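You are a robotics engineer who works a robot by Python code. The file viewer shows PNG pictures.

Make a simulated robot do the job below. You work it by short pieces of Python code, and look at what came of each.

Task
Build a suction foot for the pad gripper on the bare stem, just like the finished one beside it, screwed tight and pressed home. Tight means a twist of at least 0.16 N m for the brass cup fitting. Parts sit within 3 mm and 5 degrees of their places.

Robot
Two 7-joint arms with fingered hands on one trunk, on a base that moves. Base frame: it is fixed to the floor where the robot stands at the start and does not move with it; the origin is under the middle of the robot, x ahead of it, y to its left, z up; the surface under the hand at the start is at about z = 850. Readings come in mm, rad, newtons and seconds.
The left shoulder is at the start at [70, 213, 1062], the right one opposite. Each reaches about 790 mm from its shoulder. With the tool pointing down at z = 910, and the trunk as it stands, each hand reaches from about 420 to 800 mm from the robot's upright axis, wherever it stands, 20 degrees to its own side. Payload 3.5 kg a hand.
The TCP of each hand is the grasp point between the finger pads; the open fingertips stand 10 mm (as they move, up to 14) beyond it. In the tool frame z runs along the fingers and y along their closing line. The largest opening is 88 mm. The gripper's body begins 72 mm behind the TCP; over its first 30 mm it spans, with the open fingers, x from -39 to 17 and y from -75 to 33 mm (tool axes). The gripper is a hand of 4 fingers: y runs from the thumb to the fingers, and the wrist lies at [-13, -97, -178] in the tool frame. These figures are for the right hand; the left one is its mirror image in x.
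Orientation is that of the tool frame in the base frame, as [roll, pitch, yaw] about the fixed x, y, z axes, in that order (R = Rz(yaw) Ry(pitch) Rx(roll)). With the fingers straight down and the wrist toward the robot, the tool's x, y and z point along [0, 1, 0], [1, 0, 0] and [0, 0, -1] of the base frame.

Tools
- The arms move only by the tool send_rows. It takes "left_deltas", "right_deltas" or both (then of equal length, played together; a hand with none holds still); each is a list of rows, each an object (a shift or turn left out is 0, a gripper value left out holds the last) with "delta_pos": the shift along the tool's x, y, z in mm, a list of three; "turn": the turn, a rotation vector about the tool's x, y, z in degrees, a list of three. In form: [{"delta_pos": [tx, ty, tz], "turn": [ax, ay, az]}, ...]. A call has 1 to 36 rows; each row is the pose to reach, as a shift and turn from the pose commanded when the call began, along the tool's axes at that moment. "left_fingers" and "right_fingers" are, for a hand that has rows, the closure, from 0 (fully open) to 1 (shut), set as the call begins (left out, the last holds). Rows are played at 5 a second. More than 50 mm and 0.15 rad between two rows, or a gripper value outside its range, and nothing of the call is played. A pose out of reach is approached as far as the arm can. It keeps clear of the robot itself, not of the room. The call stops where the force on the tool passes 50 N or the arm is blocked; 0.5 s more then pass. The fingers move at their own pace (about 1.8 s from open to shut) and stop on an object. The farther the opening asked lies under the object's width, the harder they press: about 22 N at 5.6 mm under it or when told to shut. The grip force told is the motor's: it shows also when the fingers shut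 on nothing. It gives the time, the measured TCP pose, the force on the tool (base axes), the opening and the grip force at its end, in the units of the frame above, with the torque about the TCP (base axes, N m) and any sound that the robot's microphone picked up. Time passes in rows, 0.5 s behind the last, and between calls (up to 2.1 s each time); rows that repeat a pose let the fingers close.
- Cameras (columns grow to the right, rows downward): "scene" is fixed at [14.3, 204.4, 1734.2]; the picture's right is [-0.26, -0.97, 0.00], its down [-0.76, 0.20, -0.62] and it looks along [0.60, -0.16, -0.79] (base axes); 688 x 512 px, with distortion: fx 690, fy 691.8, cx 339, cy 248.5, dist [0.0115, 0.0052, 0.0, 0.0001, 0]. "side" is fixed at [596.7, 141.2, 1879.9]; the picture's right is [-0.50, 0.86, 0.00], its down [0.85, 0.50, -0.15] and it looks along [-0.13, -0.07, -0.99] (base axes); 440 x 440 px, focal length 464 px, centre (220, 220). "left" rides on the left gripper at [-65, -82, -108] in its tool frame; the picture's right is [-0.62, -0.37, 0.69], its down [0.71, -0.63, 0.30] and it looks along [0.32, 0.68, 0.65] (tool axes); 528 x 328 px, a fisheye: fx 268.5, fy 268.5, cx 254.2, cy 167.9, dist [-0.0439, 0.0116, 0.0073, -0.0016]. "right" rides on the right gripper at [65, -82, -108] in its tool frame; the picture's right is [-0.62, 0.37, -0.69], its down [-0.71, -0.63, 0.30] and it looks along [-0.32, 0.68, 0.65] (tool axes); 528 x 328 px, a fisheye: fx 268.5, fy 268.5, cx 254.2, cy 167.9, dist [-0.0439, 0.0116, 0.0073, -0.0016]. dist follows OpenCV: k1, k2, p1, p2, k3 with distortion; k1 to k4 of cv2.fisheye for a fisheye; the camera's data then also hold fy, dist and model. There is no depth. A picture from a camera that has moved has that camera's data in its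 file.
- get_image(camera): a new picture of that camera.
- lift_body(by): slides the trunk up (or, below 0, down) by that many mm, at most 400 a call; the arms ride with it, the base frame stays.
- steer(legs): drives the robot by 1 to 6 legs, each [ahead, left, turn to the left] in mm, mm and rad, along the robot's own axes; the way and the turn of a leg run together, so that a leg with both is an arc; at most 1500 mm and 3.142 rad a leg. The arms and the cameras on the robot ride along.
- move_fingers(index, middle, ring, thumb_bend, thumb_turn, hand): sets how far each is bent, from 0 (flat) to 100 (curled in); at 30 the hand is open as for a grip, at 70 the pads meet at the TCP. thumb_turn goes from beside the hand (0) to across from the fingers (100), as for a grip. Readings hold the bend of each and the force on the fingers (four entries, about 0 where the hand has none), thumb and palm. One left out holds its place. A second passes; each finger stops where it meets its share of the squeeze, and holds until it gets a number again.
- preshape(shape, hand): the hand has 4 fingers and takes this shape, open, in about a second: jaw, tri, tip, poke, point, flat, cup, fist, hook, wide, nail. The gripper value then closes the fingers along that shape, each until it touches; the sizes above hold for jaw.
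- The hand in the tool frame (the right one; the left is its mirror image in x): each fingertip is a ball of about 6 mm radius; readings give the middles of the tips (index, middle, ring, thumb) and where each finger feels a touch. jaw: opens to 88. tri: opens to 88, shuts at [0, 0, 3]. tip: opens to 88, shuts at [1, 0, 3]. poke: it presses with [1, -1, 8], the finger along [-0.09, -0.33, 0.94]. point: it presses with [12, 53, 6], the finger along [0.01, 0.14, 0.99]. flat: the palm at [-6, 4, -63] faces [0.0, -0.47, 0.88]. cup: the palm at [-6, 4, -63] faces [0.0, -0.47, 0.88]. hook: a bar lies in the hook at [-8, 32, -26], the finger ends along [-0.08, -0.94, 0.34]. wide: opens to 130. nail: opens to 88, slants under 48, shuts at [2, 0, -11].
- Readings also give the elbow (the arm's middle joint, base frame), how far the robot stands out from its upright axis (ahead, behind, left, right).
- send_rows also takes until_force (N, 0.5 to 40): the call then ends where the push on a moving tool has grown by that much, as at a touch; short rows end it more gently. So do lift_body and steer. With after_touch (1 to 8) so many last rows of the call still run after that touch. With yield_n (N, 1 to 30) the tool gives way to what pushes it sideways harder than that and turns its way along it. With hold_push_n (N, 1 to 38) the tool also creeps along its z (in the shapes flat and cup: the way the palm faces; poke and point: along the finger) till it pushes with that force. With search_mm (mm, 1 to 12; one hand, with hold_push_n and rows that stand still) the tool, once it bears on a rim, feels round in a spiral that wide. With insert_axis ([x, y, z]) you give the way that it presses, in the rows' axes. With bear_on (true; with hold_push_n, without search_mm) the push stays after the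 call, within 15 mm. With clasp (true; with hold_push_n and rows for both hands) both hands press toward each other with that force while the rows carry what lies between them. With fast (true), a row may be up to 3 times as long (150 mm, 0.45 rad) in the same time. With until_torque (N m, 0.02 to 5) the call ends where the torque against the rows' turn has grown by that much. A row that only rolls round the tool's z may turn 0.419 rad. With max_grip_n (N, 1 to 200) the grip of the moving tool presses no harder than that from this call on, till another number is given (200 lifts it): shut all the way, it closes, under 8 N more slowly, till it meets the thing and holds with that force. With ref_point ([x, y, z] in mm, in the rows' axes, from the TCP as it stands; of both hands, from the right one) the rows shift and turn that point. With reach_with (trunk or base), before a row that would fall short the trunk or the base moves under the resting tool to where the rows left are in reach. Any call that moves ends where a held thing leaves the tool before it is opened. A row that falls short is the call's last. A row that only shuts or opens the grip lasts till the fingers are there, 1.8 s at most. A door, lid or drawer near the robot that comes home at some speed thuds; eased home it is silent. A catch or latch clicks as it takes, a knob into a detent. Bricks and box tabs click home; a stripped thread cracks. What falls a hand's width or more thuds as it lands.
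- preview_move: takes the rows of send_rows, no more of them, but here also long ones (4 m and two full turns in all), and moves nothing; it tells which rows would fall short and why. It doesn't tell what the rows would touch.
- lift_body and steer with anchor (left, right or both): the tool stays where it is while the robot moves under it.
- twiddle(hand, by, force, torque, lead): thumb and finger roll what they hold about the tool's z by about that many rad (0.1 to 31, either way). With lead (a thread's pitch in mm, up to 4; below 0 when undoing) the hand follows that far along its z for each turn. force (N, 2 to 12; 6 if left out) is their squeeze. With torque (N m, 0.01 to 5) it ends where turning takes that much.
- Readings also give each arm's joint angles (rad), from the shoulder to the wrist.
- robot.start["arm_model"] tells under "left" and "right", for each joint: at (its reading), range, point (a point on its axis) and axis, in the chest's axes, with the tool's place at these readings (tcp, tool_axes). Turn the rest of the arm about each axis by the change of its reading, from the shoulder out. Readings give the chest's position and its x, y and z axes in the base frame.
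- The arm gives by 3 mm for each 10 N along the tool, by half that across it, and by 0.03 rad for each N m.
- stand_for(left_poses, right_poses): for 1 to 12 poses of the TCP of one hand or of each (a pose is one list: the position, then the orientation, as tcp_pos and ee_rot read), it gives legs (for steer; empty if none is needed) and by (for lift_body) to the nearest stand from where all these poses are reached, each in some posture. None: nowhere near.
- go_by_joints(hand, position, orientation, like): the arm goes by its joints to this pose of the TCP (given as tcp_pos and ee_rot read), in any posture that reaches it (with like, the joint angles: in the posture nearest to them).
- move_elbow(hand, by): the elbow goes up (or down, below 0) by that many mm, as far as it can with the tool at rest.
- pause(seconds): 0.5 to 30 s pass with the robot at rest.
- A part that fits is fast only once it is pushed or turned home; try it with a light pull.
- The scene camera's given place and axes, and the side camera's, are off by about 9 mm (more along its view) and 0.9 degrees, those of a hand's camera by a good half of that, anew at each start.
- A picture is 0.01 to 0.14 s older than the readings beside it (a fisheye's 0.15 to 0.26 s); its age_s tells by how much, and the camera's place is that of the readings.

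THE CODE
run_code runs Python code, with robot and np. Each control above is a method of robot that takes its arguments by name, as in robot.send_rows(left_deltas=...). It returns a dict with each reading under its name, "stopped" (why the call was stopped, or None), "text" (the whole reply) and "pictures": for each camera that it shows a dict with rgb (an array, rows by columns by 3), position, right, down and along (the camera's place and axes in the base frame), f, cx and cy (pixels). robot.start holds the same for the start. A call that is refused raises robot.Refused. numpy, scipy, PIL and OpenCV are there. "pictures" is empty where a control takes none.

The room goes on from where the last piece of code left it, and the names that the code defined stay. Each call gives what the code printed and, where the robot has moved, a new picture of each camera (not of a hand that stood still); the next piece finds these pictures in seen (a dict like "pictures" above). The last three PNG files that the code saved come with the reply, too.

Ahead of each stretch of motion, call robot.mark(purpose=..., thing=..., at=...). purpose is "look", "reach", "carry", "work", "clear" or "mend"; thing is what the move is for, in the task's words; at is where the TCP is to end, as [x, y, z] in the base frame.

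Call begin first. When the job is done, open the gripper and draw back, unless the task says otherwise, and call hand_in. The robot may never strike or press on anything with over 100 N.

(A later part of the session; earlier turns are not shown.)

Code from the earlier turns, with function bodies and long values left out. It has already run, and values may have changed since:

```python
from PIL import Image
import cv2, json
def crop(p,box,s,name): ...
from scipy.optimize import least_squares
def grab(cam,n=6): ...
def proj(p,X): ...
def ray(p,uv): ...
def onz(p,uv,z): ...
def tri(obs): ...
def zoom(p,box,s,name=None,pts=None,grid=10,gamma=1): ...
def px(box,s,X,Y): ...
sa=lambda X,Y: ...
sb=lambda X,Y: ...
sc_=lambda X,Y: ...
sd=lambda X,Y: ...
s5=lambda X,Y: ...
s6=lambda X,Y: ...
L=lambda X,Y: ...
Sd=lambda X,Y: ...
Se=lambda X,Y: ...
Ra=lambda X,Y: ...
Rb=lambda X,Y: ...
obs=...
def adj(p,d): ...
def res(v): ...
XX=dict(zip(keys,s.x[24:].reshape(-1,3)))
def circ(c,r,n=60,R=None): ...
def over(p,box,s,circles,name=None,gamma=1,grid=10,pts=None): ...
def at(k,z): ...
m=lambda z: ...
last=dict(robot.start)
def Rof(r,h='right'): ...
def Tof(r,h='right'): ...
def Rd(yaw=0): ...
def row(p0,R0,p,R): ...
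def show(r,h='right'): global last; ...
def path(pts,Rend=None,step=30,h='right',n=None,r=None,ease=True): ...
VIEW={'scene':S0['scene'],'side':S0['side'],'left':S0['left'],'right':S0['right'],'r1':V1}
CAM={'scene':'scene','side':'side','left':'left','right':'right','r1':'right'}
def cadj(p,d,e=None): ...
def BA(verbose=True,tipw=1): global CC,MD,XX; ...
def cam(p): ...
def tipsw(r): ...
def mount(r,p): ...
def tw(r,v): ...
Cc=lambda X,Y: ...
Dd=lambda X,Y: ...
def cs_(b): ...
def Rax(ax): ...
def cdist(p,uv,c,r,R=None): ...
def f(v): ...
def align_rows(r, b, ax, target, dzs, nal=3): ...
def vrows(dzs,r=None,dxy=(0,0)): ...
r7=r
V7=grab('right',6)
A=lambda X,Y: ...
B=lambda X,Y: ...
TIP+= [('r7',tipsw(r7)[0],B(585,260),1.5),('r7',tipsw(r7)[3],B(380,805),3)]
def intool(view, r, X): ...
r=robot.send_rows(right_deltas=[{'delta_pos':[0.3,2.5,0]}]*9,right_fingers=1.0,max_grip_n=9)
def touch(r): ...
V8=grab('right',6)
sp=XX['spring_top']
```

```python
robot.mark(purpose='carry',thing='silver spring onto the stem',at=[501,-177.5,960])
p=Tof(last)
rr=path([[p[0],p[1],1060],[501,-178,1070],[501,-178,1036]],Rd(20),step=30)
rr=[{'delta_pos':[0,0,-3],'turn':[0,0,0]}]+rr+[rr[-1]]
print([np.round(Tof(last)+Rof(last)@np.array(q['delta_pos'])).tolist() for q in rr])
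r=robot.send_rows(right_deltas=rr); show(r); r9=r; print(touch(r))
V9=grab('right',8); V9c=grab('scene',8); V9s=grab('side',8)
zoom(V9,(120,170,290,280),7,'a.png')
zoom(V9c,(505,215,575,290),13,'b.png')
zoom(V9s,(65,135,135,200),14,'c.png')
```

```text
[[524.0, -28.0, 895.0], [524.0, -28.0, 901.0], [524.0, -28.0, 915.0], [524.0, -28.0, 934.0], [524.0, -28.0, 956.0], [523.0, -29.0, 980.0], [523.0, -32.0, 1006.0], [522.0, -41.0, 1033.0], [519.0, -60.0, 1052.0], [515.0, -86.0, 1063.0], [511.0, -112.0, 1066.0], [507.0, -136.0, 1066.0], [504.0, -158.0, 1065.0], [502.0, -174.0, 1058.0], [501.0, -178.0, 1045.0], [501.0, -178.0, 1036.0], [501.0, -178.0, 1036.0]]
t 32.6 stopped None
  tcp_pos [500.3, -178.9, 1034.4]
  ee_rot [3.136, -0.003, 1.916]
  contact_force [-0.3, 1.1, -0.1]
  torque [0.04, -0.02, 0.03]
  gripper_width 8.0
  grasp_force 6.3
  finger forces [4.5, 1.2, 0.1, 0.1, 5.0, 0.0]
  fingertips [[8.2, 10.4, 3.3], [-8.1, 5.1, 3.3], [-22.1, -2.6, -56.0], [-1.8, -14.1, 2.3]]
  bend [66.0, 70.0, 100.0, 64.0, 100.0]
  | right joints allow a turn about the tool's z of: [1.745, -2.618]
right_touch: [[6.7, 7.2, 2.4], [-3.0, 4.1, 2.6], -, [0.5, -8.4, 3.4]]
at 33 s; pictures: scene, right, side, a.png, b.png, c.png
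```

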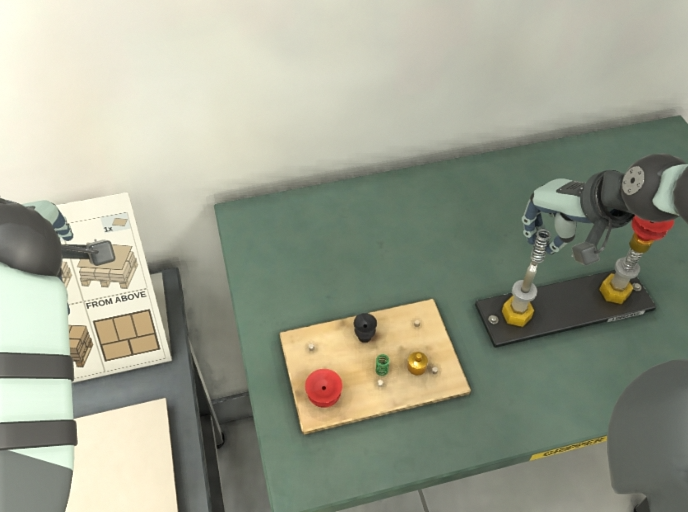

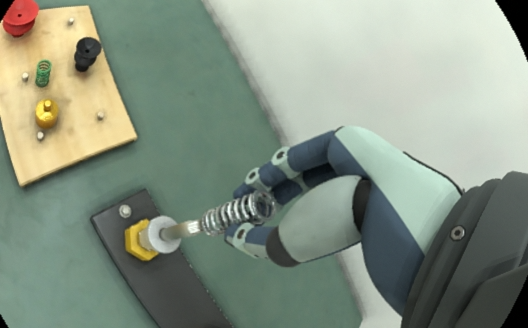

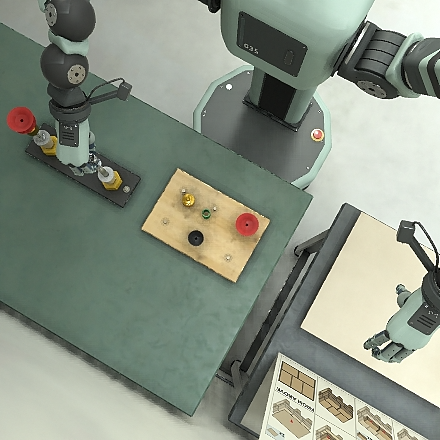

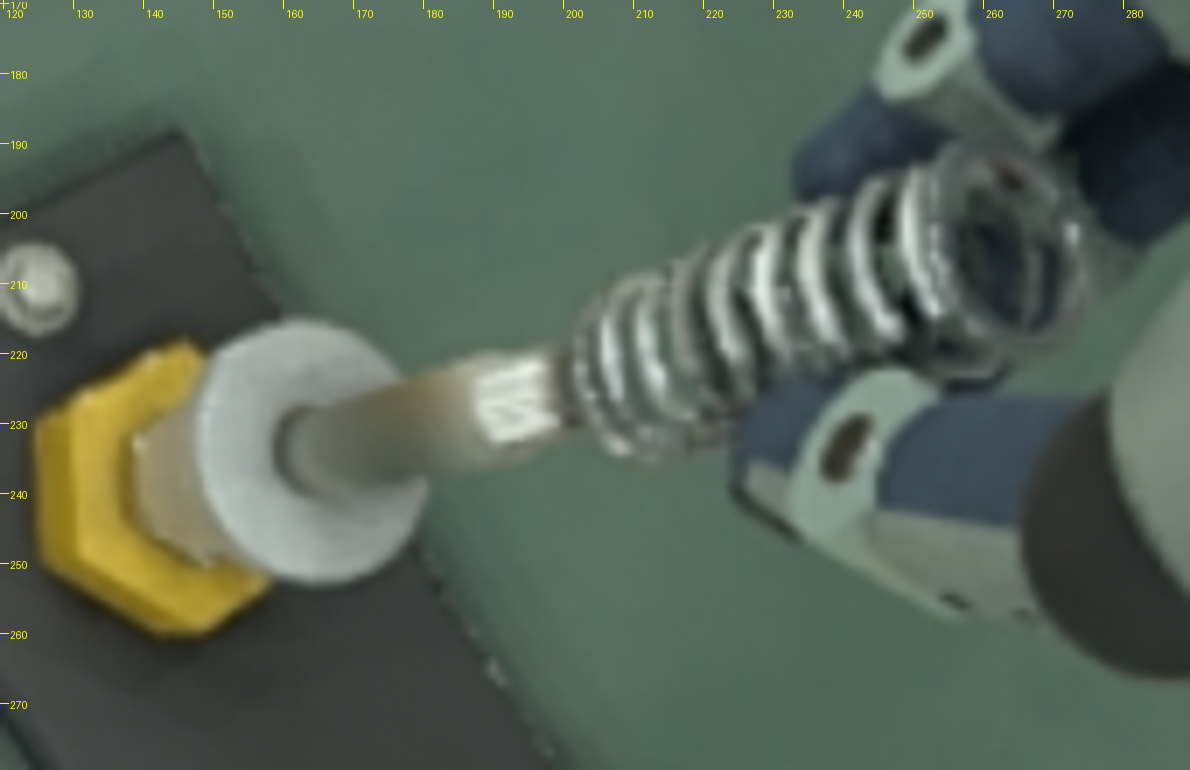

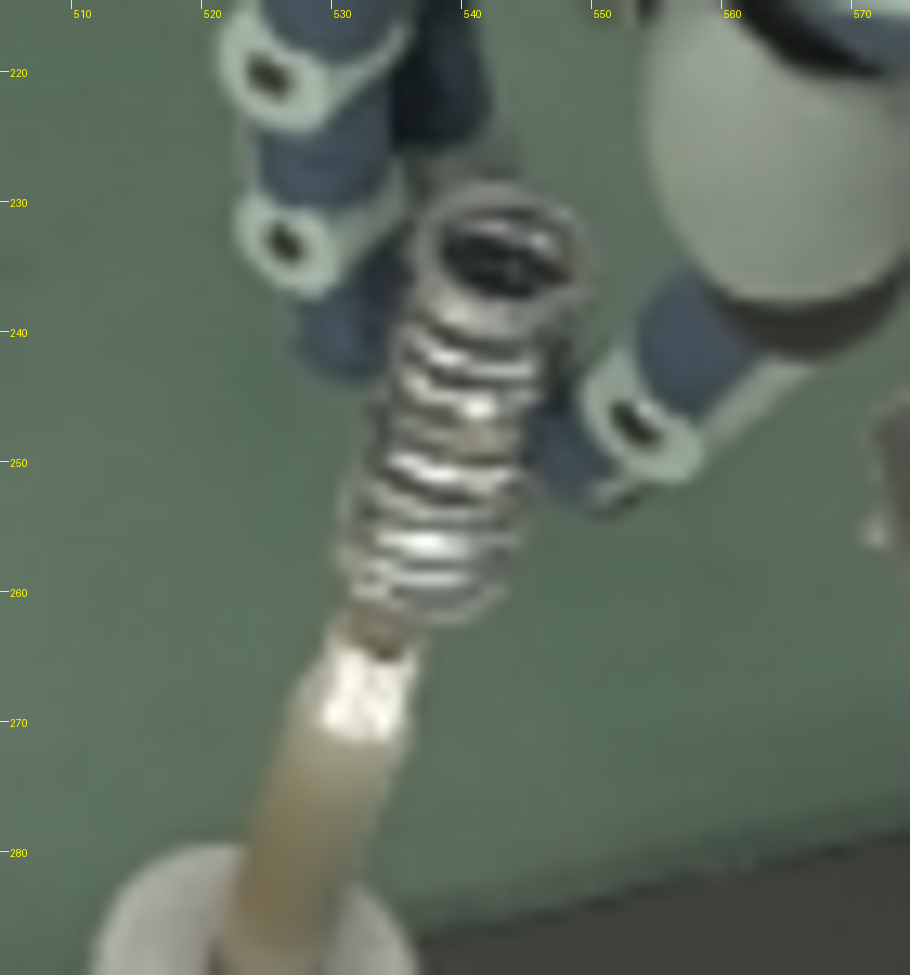

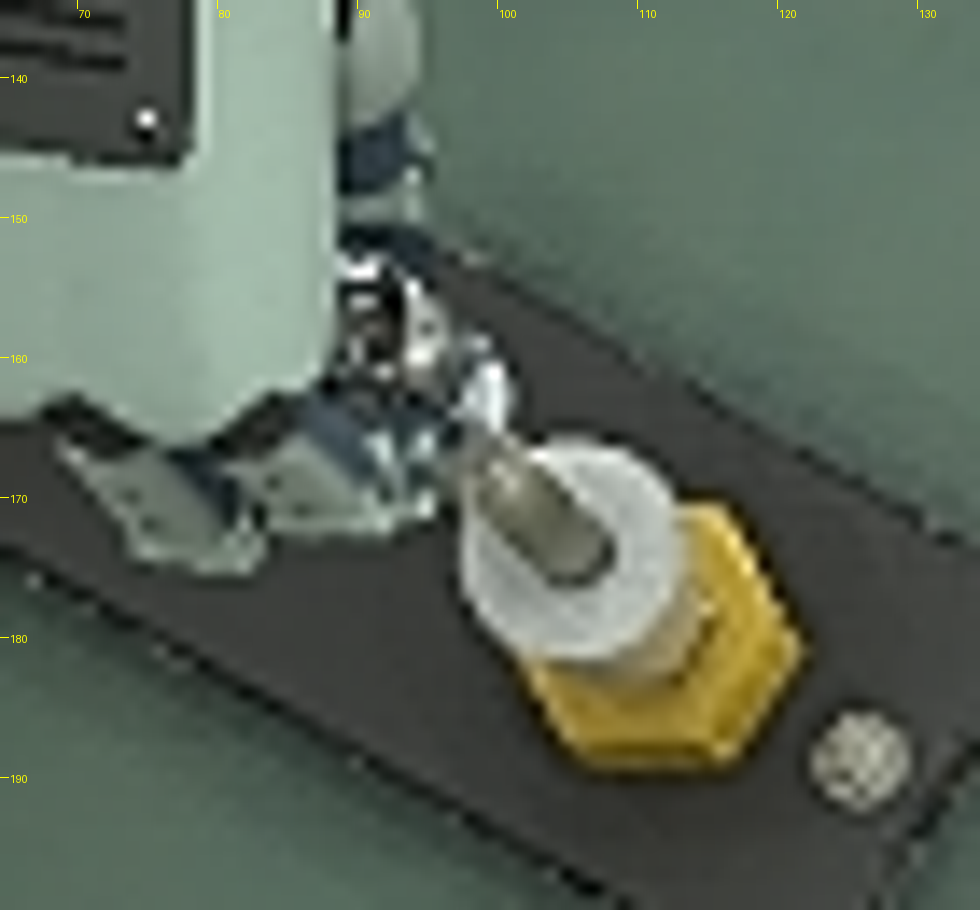

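```python
def match(pa,uva,pb,guess=None,w=7,sr=6,up=6):
    ga=cv2.cvtColor(pa['rgb'],cv2.COLOR_RGB2LAB).astype(np.float32); gb=cv2.cvtColor(pb['rgb'],cv2.COLOR_RGB2LAB).astype(np.float32)
    guess=uva if guess is None else guess
    def patch(g,c,h):
        t=np.arange(-h*up,h*up+1)/up; mx,my=np.meshgrid((c[0]+t).astype(np.float32),(c[1]+t).astype(np.float32))
        return cv2.remap(g,mx,my,cv2.INTER_CUBIC,borderMode=cv2.BORDER_REPLICATE)
    m=cv2.matchTemplate(patch(gb,guess,w+sr),patch(ga,uva,w),cv2.TM_CCOEFF_NORMED); _,mx,_,loc=cv2.minMaxLoc(m)
    return np.array(guess)+np.array(loc)/up-sr, mx
def addview(name,V,ref,keys,thr=.85):
    VIEW[name]=V; CAM[name]='right'
    for k in keys:
        g=obs[k][ref]+proj(cam(V),XX[k])[0]-proj(cam(VIEW[ref]),XX[k])[0]
        uv,q=match(VIEW[ref],obs[k][ref],V,g)
        if q>thr: obs[k][name]=uv
        print(k,(uv-g).round(1),round(q,2))
addview('r9',V9,'r4',['red_hole','black_hole','green_top','barb_top','peg1','peg2','tray_fl','tray_fr','tray_nr','screwL','plate_fl'])
A=lambda X,Y:px((120,170),7,X,Y); B=lambda X,Y:px((505,215),13,X,Y); Cc=lambda X,Y:px((65,135),14,X,Y)
obs['flange']={'r9':A(313,451),'side':Cc(571,548)}
obs['sp9']={'r9':A(1006,248),'scene':B(502,252)}
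BA(verbose=False)
for k in ['flange','sp9','stem_top','model_flange','barb_top']: print(k,XX[k].round(1),{c:np.round(proj(CC[c],XX[k])[0]-uv,1).tolist() for c,uv in obs[k].items()})
st=XX['stem_top']; s9=XX['sp9']
H=[A(*a) for a in [(574,350),(574,390),(590,432),(620,457),(655,463),(590,305),(620,280)]]
Sc=[B(*a) for a in [(337,555),(352,592),(390,615),(440,624),(480,614),(510,590),(523,550)]]
def f(v):
    b=v[:3]; R=Rax(s9-b)
    return [cdist(CC['r9'],u,b,v[3],R) for u in H]+[1.5*cdist(CC['scene'],u,b,v[3],R) for u in Sc]+[(np.linalg.norm(s9-b)-46)/1.5]
s=least_squares(f,np.r_[s9-[0,0,46],9],diff_step=1e-5); print(s.x,s.fun.round(2)); b9=s.x[:3]
ax=(s9-b9)/np.linalg.norm(s9-b9); print('axis',ax,np.degrees(np.arccos(ax[2])),'len',np.linalg.norm(s9-b9),'bottom-stem',b9-st)
cs=[(s9,9,60,Rax(ax)),(b9,9,60,Rax(ax)),(st,5),(st-[0,0,12],6),([st[0],st[1],XX['flange'][2]],6),([st[0],st[1],XX['flange'][2]],16.7)]
over(CC['r9']|{'rgb':V9['rgb']},(120,170,290,280),7,cs,'a.png')
over(CC['scene']|{'rgb':V9c['rgb']},(500,220,570,320),11,cs,'b.png')
```

```text
red_hole [0.5 1.7] 0.99
black_hole [0.8 1.7] 0.98
green_top [0.8 2. ] 0.95
barb_top [1. 2.] 0.99
peg1 [0.8 1.8] 0.98
peg2 [1.2 2. ] 0.98
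tray_fl [0.5 1.5] 1.0
tray_fr [0.8 1.7] 1.0
tray_nr [1.3 2.2] 1.0
screwL [1.3 1.7] 0.99
plate_fl [0.8 1.8] 0.98
flange [ 500.7 -177.1  926.3] {'r9': [0.1, 0.0], 'side': [0.2, 0.0]}
sp9 [ 500.2 -175.6 1050.1] {'r9': [-0.1, -0.0], 'scene': [0.1, -0.1]}
stem_top [ 500.6 -177.3  988.5] {'scene': [0.0, 0.2], 'side': [0.1, -0.3], 'right': [0.2, -0.2]}
model_flange [ 500.3 -337.   926.1] {'scene': [0.1, -0.1], 'right': [-0.2, 0.1], 'side': [-0.1, 0.2]}
barb_top [455.9  -6.9 891.3] {'scene': [0.0, 0.0], 'left': [0.2, -0.3], 'side': [0.2, -0.2], 'r4': [0.3, 0.2], 'r6': [0.2, -0.3], 'r7': [-0.3, -0.0], 'r9': [0.2, 0.2]}
[ 498.44801448 -177.33817407 1004.01138946    9.18163538] [-0.76 -0.24  0.28 -0.11 -1.05 -0.54  0.27 -0.2   0.7   0.63  0.62  0.4   0.3   0.67  0.13]
axis [0.03798968 0.03714376 0.99858757] 3.045600669440837 len 46.19880280398373 bottom-stem [-2.12836488 -0.05882462 15.46694229]
at 33 s; pictures: a.png, b.png
```

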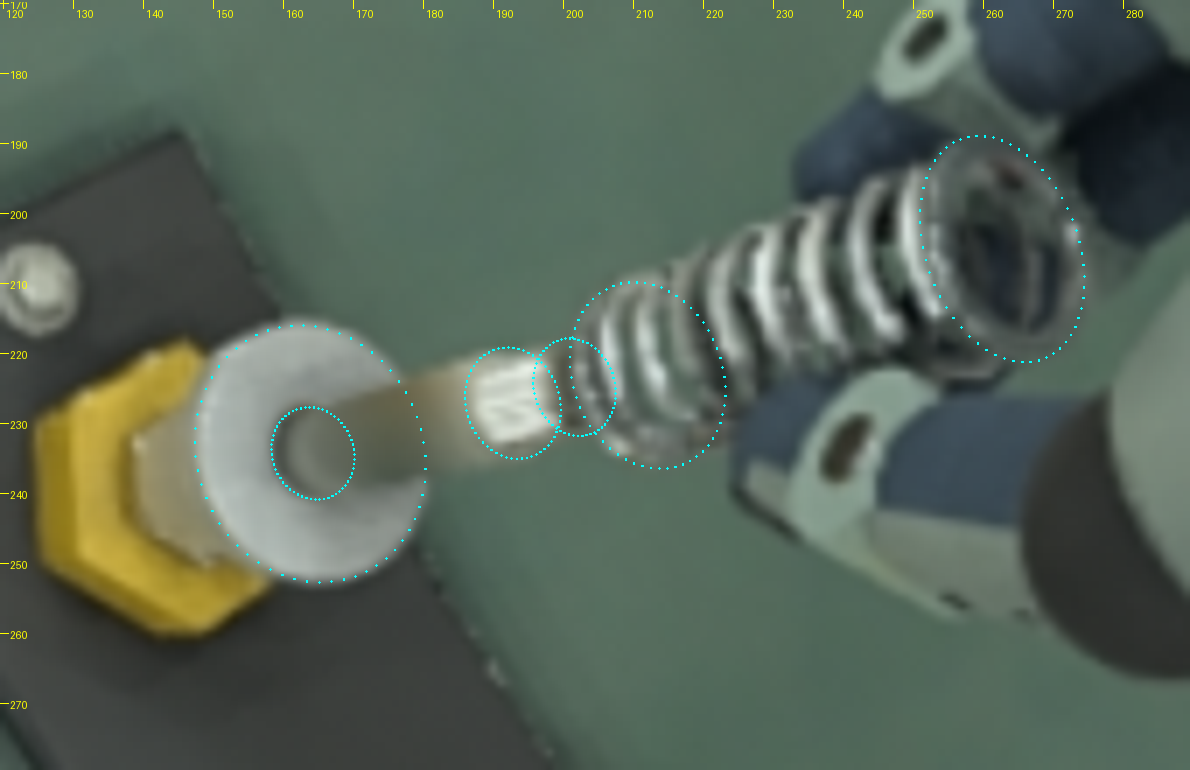

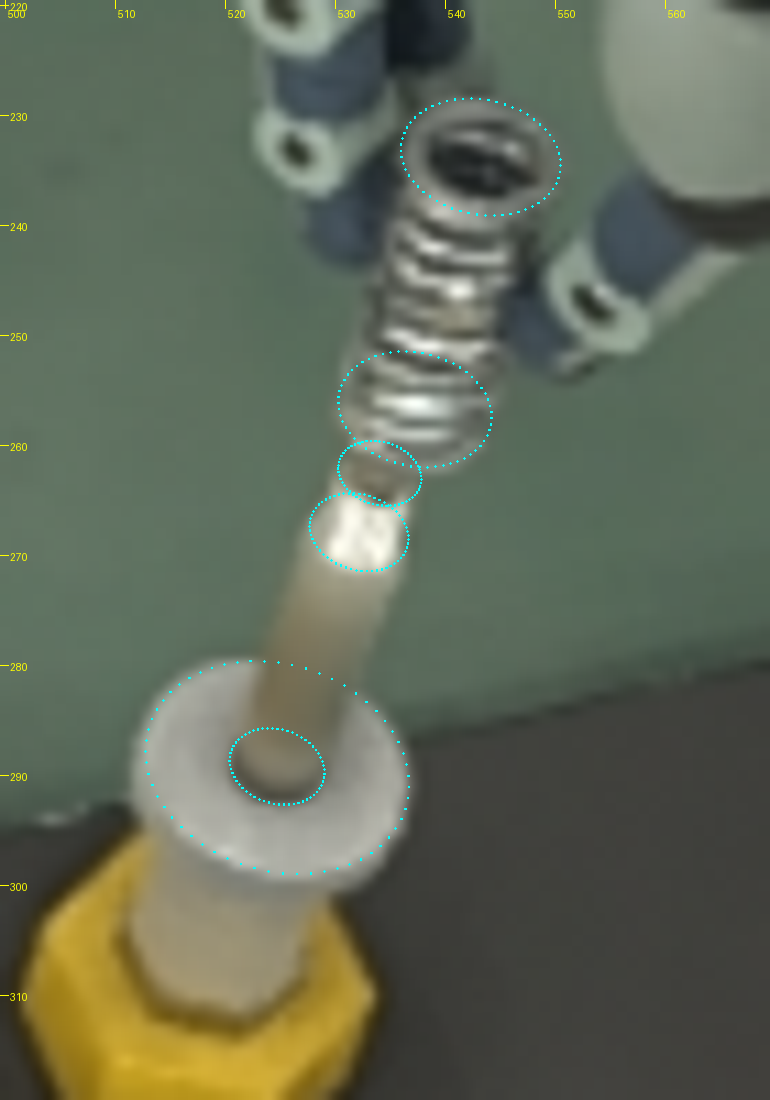

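```python
dzs=[3,6,9,12,15,18,21,24,27,30,34,39,44,49,54,59,64,68,72,75,77]
rr=align_rows(r9,b9,ax,[st[0]-0.2,st[1]],dzs)
r=robot.send_rows(right_deltas=rr,until_force=3); show(r); r10=r; print(touch(r))
V10=grab('right',4); zoom(V10,(120,130,330,310),5,'a.png')
```

```text
t 37.6 stopped None
  tcp_pos [501.8, -178.7, 959.4]
  ee_rot [3.088, -0.023, 1.92]
  contact_force [0.4, 0.0, -0.6]
  torque [0.0, -0.02, -0.02]
  gripper_width 8.4
  grasp_force 6.0
  finger forces [4.9, 1.8, 0.0, 0.1, 4.9, 0.1]
  fingertips [[7.1, 9.7, 2.6], [-8.1, 5.1, 3.3], [-22.1, -2.6, -56.0], [-2.1, -13.8, 1.9]]
  bend [67.0, 70.0, 100.0, 64.0, 100.0]
  | right joints allow a turn about the tool's z of: [2.269, -3.491]
right_touch: [[5.9, 5.5, 2.9], [-4.2, 3.7, 3.1], -, [0.5, -9.0, 3.0]]
at 38 s; pictures: scene, right, side, a.png
```

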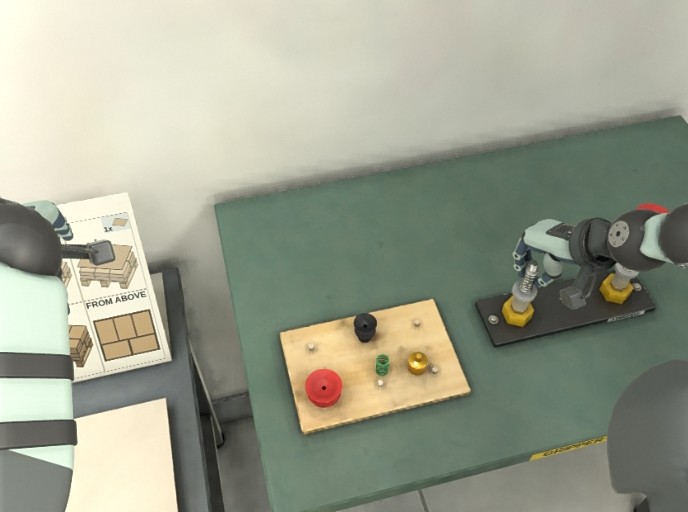

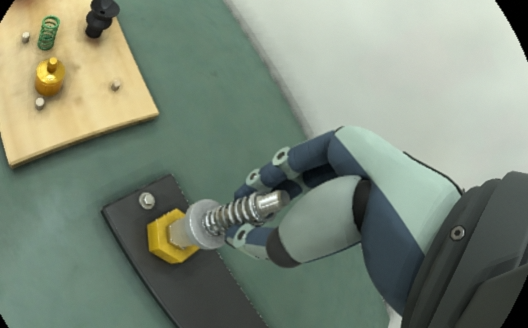

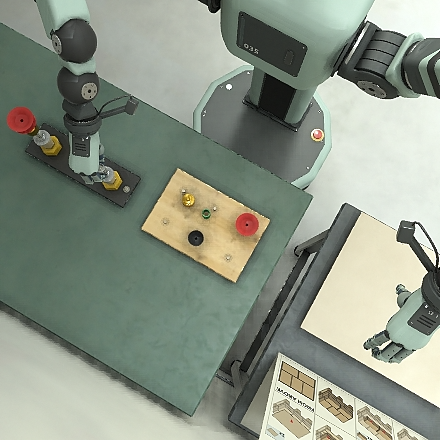

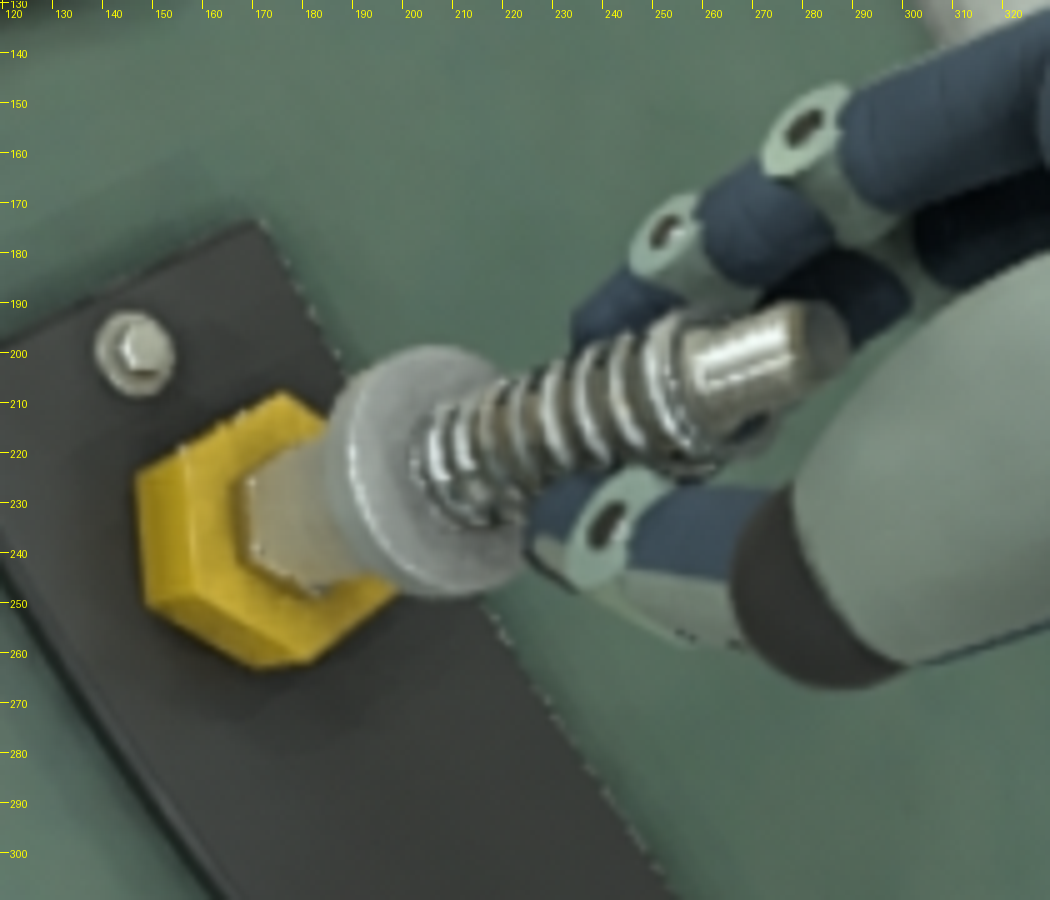

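```python
robot.mark(purpose='clear',thing='silver spring',at=[502,-179,1015])
r=robot.send_rows(right_deltas=[{}],right_fingers=0.5); show(r)
p=Tof(r); bt=XX['barb_top']
robot.mark(purpose='reach',thing='brass cup fitting',at=[float(bt[0]),float(bt[1]),874])
rr=path([[p[0],p[1],1040],[bt[0],bt[1],1010],[bt[0],bt[1],925]],Rd(12),step=32)
print([np.round(Tof(last)+Rof(last)@np.array(q['delta_pos'])).tolist() for q in rr])
r=robot.send_rows(right_deltas=rr); show(r)
r=robot.preshape(shape='tip',hand='right'); show(r); r11=r
V11=grab('right',6)
cs=[(bt,3.7),([bt[0],bt[1],879],13),([bt[0],bt[1],859],13)]
over(cam(V11),(150,140,300,300),7,cs,'a.png',pts=proj(cam(V11),tipsw(r)))
V11c=grab('scene',6); zoom(V11c,(490,245,560,330),12,'b.png')
```

```text
t 39.2 stopped None
  tcp_pos [500.1, -179.5, 958.9]
  ee_rot [3.089, -0.022, 1.92]
  contact_force [-0.4, 0.1, 0.3]
  torque [-0.01, 0.0, 0.0]
  gripper_width 43.1
  grasp_force 0.1
  finger forces [0.1, 0.1, 0.0, 0.0, 0.1, 0.0]
  fingertips [[7.3, 28.3, 3.0], [-7.0, 28.2, 2.5], [-20.8, -6.2, -47.2], [-0.3, -29.3, 2.9]]
  bend [50.0, 50.0, 95.0, 51.0, 100.0]
  | right joints allow a turn about the tool's z of: [2.269, -3.491]
[[500.0, -180.0, 969.0], [500.0, -179.0, 986.0], [499.0, -177.0, 1008.0], [495.0, -160.0, 1026.0], [488.0, -132.0, 1029.0], [480.0, -102.0, 1026.0], [473.0, -73.0, 1021.0], [466.0, -44.0, 1012.0], [459.0, -21.0, 997.0], [456.0, -9.0, 974.0], [456.0, -7.0, 952.0], [456.0, -7.0, 935.0], [456.0, -7.0, 925.0]]
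t 42.2 stopped None
  tcp_pos [458.0, -5.8, 926.5]
  ee_rot [3.135, -0.005, 1.783]
  contact_force [-0.7, -0.6, -0.2]
  torque [0.02, -0.03, 0.01]
  gripper_width 43.4
  grasp_force 0.0
  finger forces [0.0, 0.0, 0.0, 0.0, 0.0, 0.0]
  fingertips [[7.3, 28.3, 3.0], [-7.0, 28.2, 2.5], [-20.8, -6.2, -47.2], [0.1, -28.1, 3.6]]
  bend [50.0, 50.0, 95.0, 50.0, 100.0]
  | right joints allow a turn about the tool's z of: [0.873, -3.316]
t 43.1 stopped None
  tcp_pos [457.7, -5.6, 926.9]
  ee_rot [3.135, -0.005, 1.783]
  contact_force [-0.4, 0.6, 0.3]
  torque [-0.01, 0.04, -0.04]
  gripper_width 81.3
  grasp_force 0.0
  finger forces [0.0, 0.1, 0.0, 0.0, 0.0, 0.0]
  fingertips [[-0.6, 48.4, 1.6], [-7.2, -3.1, -36.0], [-20.8, -6.2, -47.2], [-0.2, -50.0, 1.1]]
  bend [31.0, 90.0, 95.0, 33.0, 98.0]
at 43 s; pictures: scene, right, side, a.png, b.png
```

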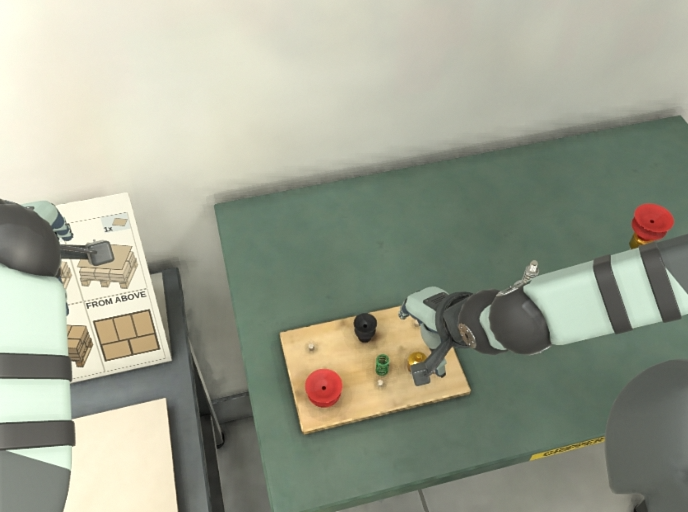

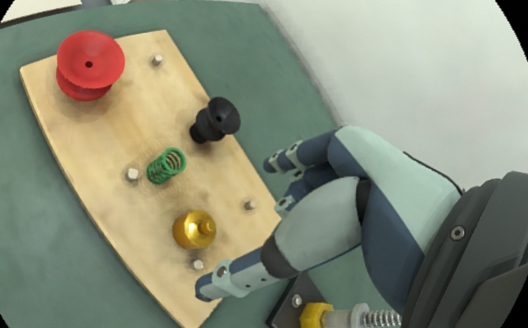

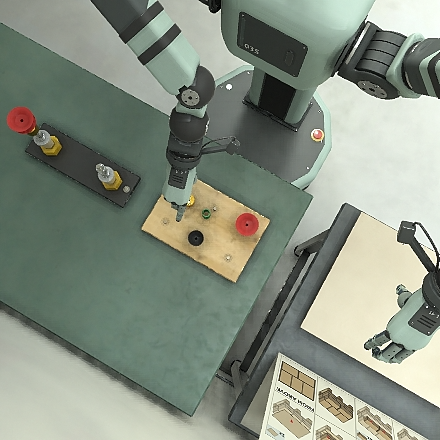

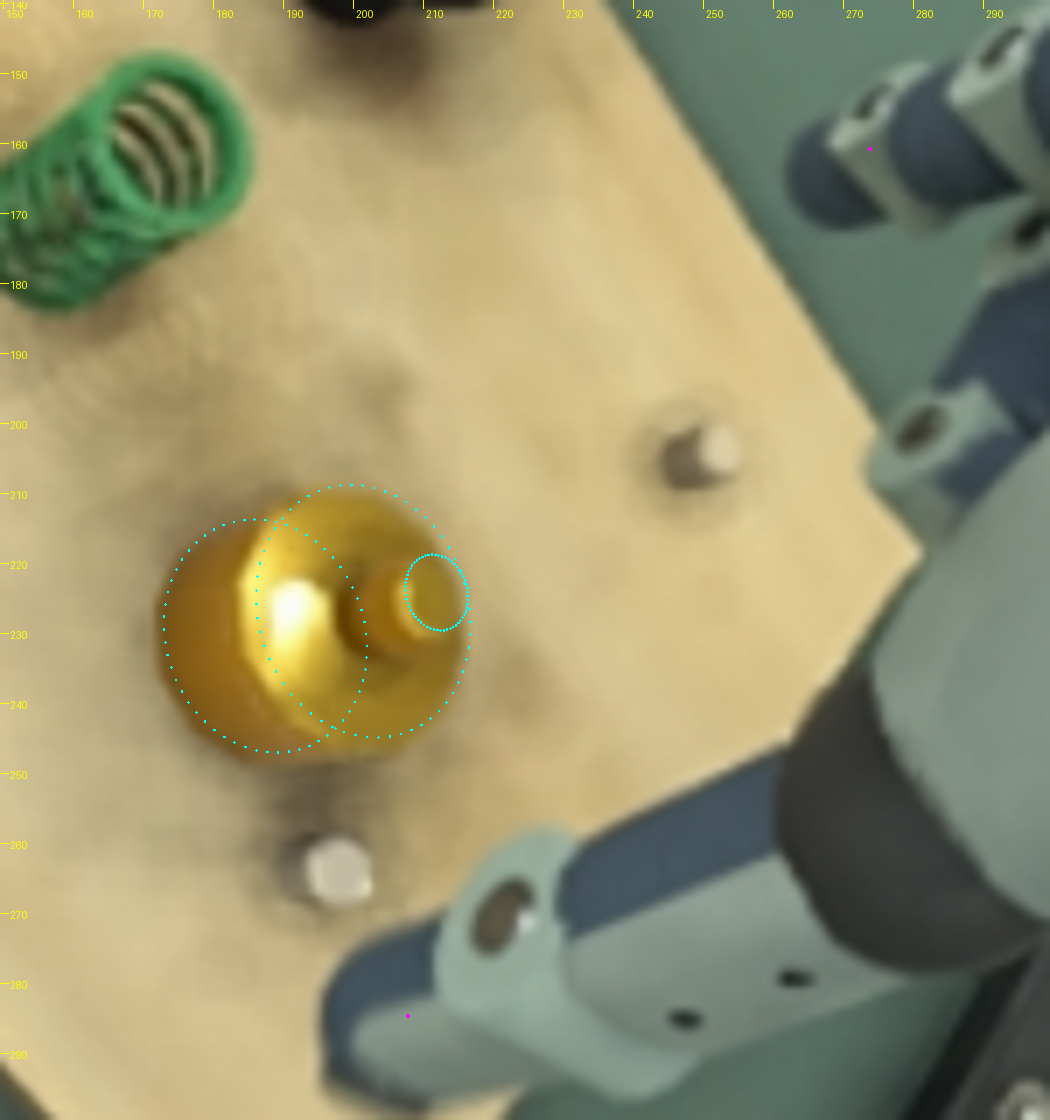

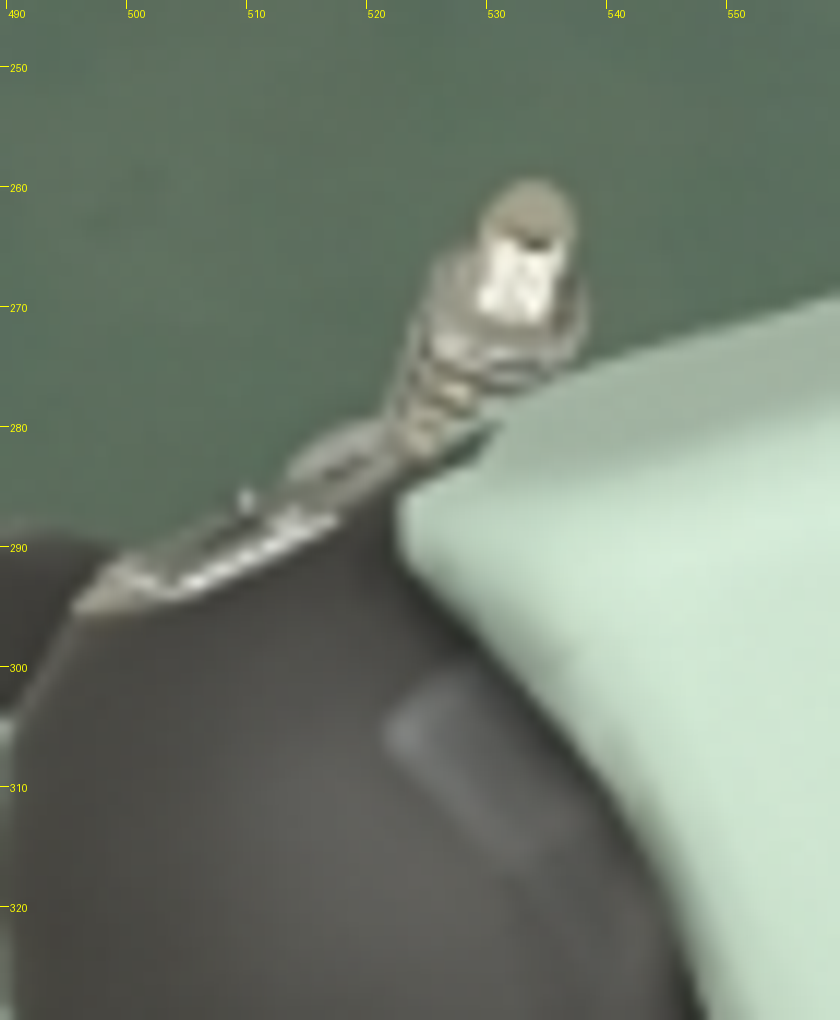

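```python
A=lambda X,Y:px((150,140),7,X,Y)
VIEW['r11']=V11; CAM['r11']='right'
obs['barb_top']['r11']=A(428,600); obs['peg2']['r11']=A(339,872); obs['green_top']['r11']=A(167,142)
for k,ref in [('red_hole','r4'),('black_hole','r7'),('peg1','r7')]:
    g=proj(cam(V11),XX[k])[0]+[-1,1]
    uv,q=match(VIEW[ref],obs[k][ref],V11,g,w=5,sr=4); print(k,uv,uv-g,q); obs[k]['r11']=uv
BA(verbose=False)
for k in ['barb_top','peg1','peg2','green_top','red_hole','black_hole','stem_top','tray_fr']: print(k,XX[k].round(1),{c:np.round(proj(CC[c],XX[k])[0]-uv,1).tolist() for c,uv in obs[k].items()})
bt=XX['barb_top']; print(intool('r11',r11,bt), Rof(r11).T@(bt-Tof(r11)))
def poly(c,r,a0,n=12): 
    t=np.radians(a0+np.arange(n)*360/n); return np.array(c)+np.stack([r*np.cos(t),r*np.sin(t),0*t],1)
cs=[(bt,3.7),([bt[0],bt[1],877],13.3),([bt[0],bt[1],859],13.3),([bt[0],bt[1],880],4)]
i1=over(CC['r11'],(160,200,230,260),9,cs); i2=over(CC['r7'],(88,205,158,278),9,cs); i3=over(CC['r6'],(30,28,84,86),11,cs)
im=Image.new('RGB',(1860,660)); im.paste(i1,(0,0)); im.paste(i2,(630,0)); im.paste(i3,(1260,0)); im.save('a.png')
# top-down rectified view of the rim
def rect(p,c,half,s):
    t=np.arange(-half*s,half*s)/s; gx,gy=np.meshgrid(t,t)
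    Wp=np.stack([c[0]-gy.ravel(),c[1]-gx.ravel(),np.full(gx.size,c[2])],1); uv=proj(p,Wp).astype(np.float32)
    return cv2.remap(p['rgb'],uv[:,0].reshape(gx.shape),uv[:,1].reshape(gx.shape),cv2.INTER_CUBIC)
Image.fromarray(np.hstack([rect(CC['r7'],[bt[0],bt[1],877],18,18),rect(cam(V8),[bt[0],bt[1],877],18,18),rect(CC['r11'],[bt[0],bt[1],877],18,18)])).save('b.png')
```

```text
red_hole [88.98711173 64.90590378] [0.5        1.16666667] 0.6268375515937805
black_hole [217.67022806 118.16783433] [-0.83333333 -0.33333333] 0.8484363555908203
peg1 [132.82229419 173.20641846] [0.16666667 0.33333333] 0.6981949806213379
barb_top [455.8  -6.9 891.4] {'scene': [0.0, 0.0], 'left': [0.2, -0.3], 'side': [0.2, -0.2], 'r4': [0.3, 0.2], 'r6': [0.2, -0.3], 'r7': [-0.3, -0.1], 'r9': [0.2, 0.1], 'r11': [-0.1, 0.1]}
peg1 [442.1  51.8 867.3] {'scene': [-0.1, -0.2], 'left': [0.1, -0.1], 'side': [0.2, -0.0], 'r4': [0.2, 0.0], 'r6': [0.1, -0.1], 'r7': [-0.1, 0.1], 'r9': [0.2, -0.0], 'r11': [-0.2, 0.1]}
peg2 [441.8 -28.2 867.8] {'scene': [0.3, -0.1], 'side': [-0.1, -0.2], 'r4': [-0.2, 0.2], 'r6': [-0.1, 0.1], 'r7': [0.1, -0.0], 'r9': [-0.3, 0.0], 'r11': [0.1, -0.6]}
green_top [463.4  43.  888.5] {'scene': [0.0, 0.3], 'left': [-0.1, 0.5], 'side': [0.1, -0.3], 'r4': [-0.1, 0.5], 'r7': [0.2, -0.3], 'r9': [-0.2, 0.3], 'r11': [0.3, -0.0]}
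red_hole [442.2 131.8 888.9] {'scene': [0.0, 0.1], 'left': [-0.0, -0.0], 'side': [-0.1, 0.2], 'r1': [0.3, -0.0], 'r2': [0.1, 0.1], 'r4': [0.0, -0.2], 'r7': [-0.1, 0.3], 'r9': [0.1, -0.1], 'r11': [-0.5, -0.4]}
black_hole [521.8  51.7 889.8] {'scene': [0.1, 0.1], 'left': [0.2, 0.1], 'side': [0.1, 0.1], 'right': [-0.2, -0.1], 'r1': [0.2, -0.1], 'r2': [-0.4, -0.1], 'r4': [0.1, -0.1], 'r7': [-0.1, -0.3], 'r9': [-0.0, -0.0], 'r11': [0.5, 0.5]}
stem_top [ 500.6 -177.3  988.7] {'scene': [0.0, 0.2], 'side': [0.1, -0.3], 'right': [0.2, -0.2]}
tray_fr [561.  -67.1 858.9] {'scene': [-0.2, 0.2], 'left': [-0.3, -0.4], 'side': [-0.3, -0.1], 'right': [-0.4, -0.4], 'r4': [-0.5, -0.2], 'r6': [0.5, 0.8], 'r9': [-0.4, -0.2]}
[-1.17328529 -3.02742115 36.34713065] [-1.07797399 -2.37246388 35.47477738]
at 43 s; pictures: a.png, b.png
```

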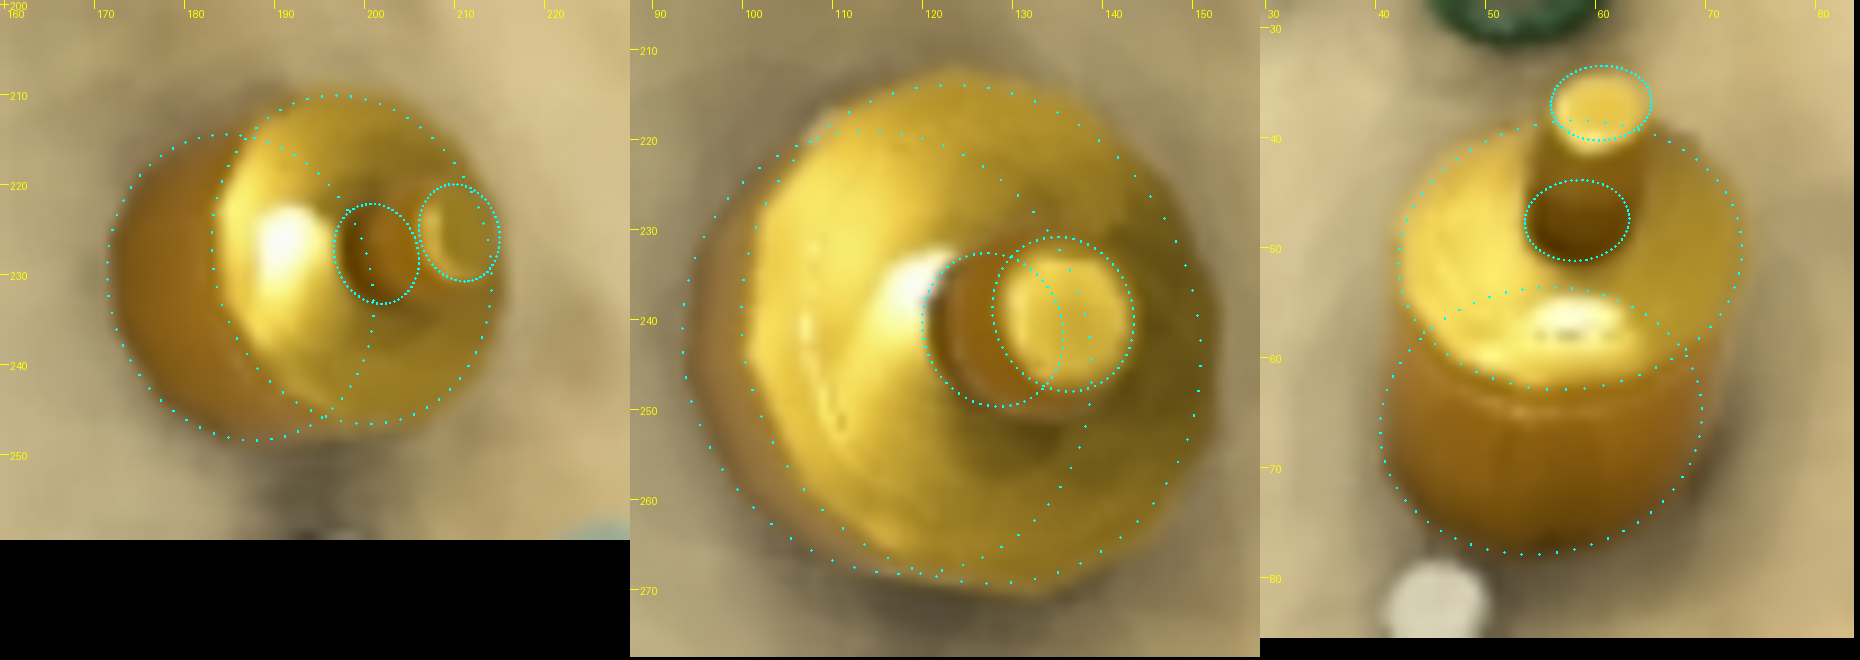

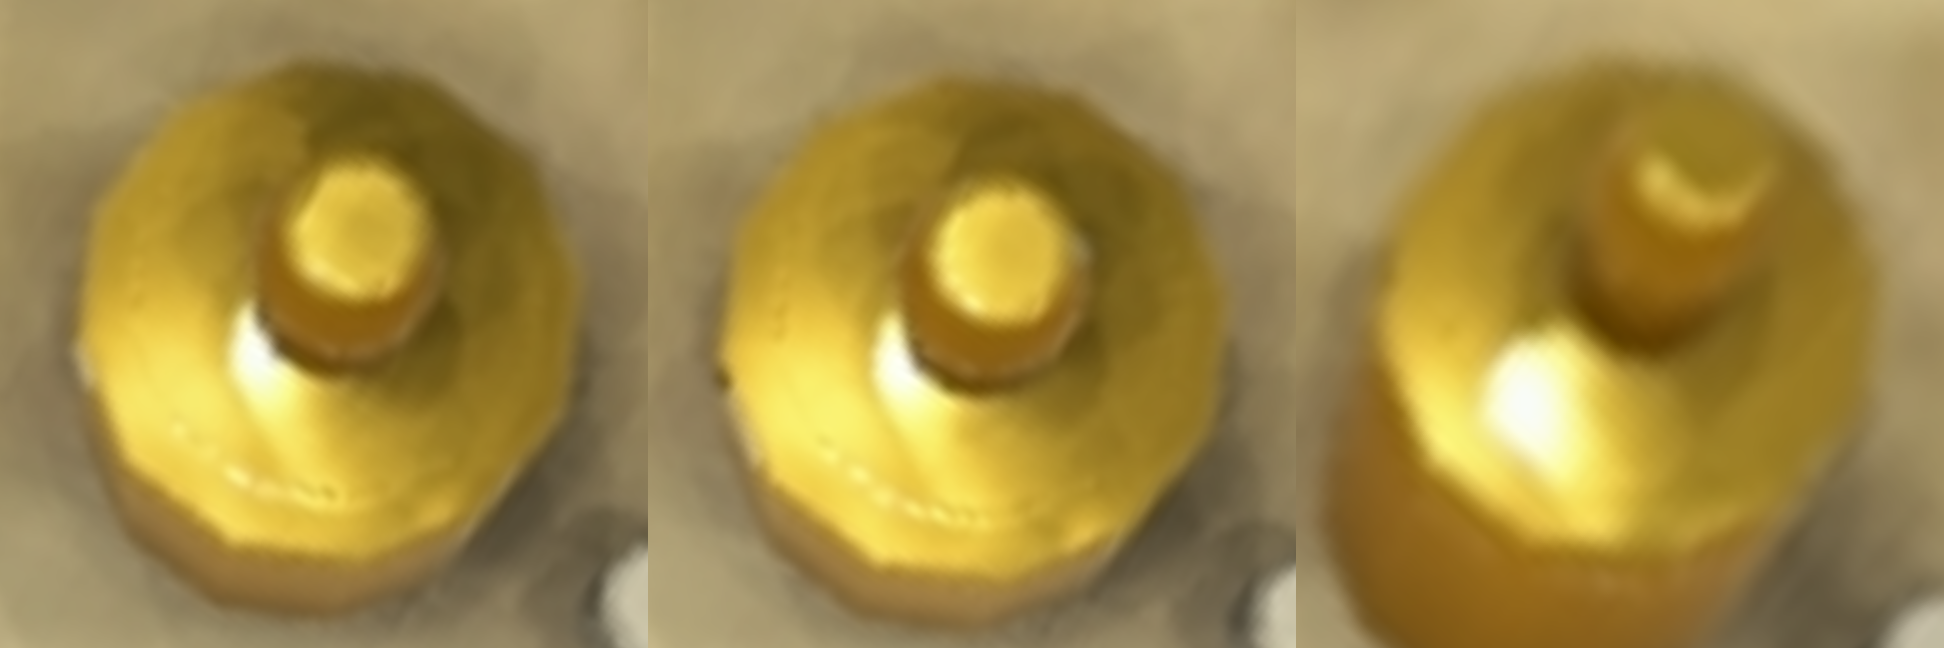

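```python
tg=np.array([bt[0],bt[1],873.0])-Rd(21)@np.array([0.2,-0.5,0])
rr=path([tg],Rd(21),step=14); rr.append(rr[-1])
r=robot.send_rows(right_deltas=rr,right_fingers=0.5); show(r); r12=r
V12=grab('right',6)
cs=[(bt,3.7),([bt[0],bt[1],877.5],13.6),([bt[0],bt[1],859],13.6),([bt[0],bt[1],880],4)]
over(cam(V12),(170,140,320,290),7,cs,'a.png',pts=proj(cam(V12),tipsw(r)))
print(Rof(r).T@(bt-Tof(r)))
```

```text
t 45.0 stopped None
  tcp_pos [454.9, -7.4, 873.3]
  ee_rot [-3.133, 0.003, 1.934]
  contact_force [-0.2, -0.4, 0.2]
  torque [0.01, -0.03, 0.0]
  gripper_width 43.3
  grasp_force 0.0
  finger forces [0.0, 0.0, 0.0, 0.0, 0.1, 0.0]
  fingertips [[0.4, 27.5, 3.2], [-7.1, -2.9, -40.2], [-20.8, -5.9, -46.1], [-0.5, -27.8, 3.2]]
  bend [50.0, 93.0, 95.0, 51.0, 100.0]
  | right joints allow a turn about the tool's z of: [1.222, -3.142]
[  0.06492724   0.85154558 -18.11366849]
at 45 s; pictures: scene, right, side, a.png
```

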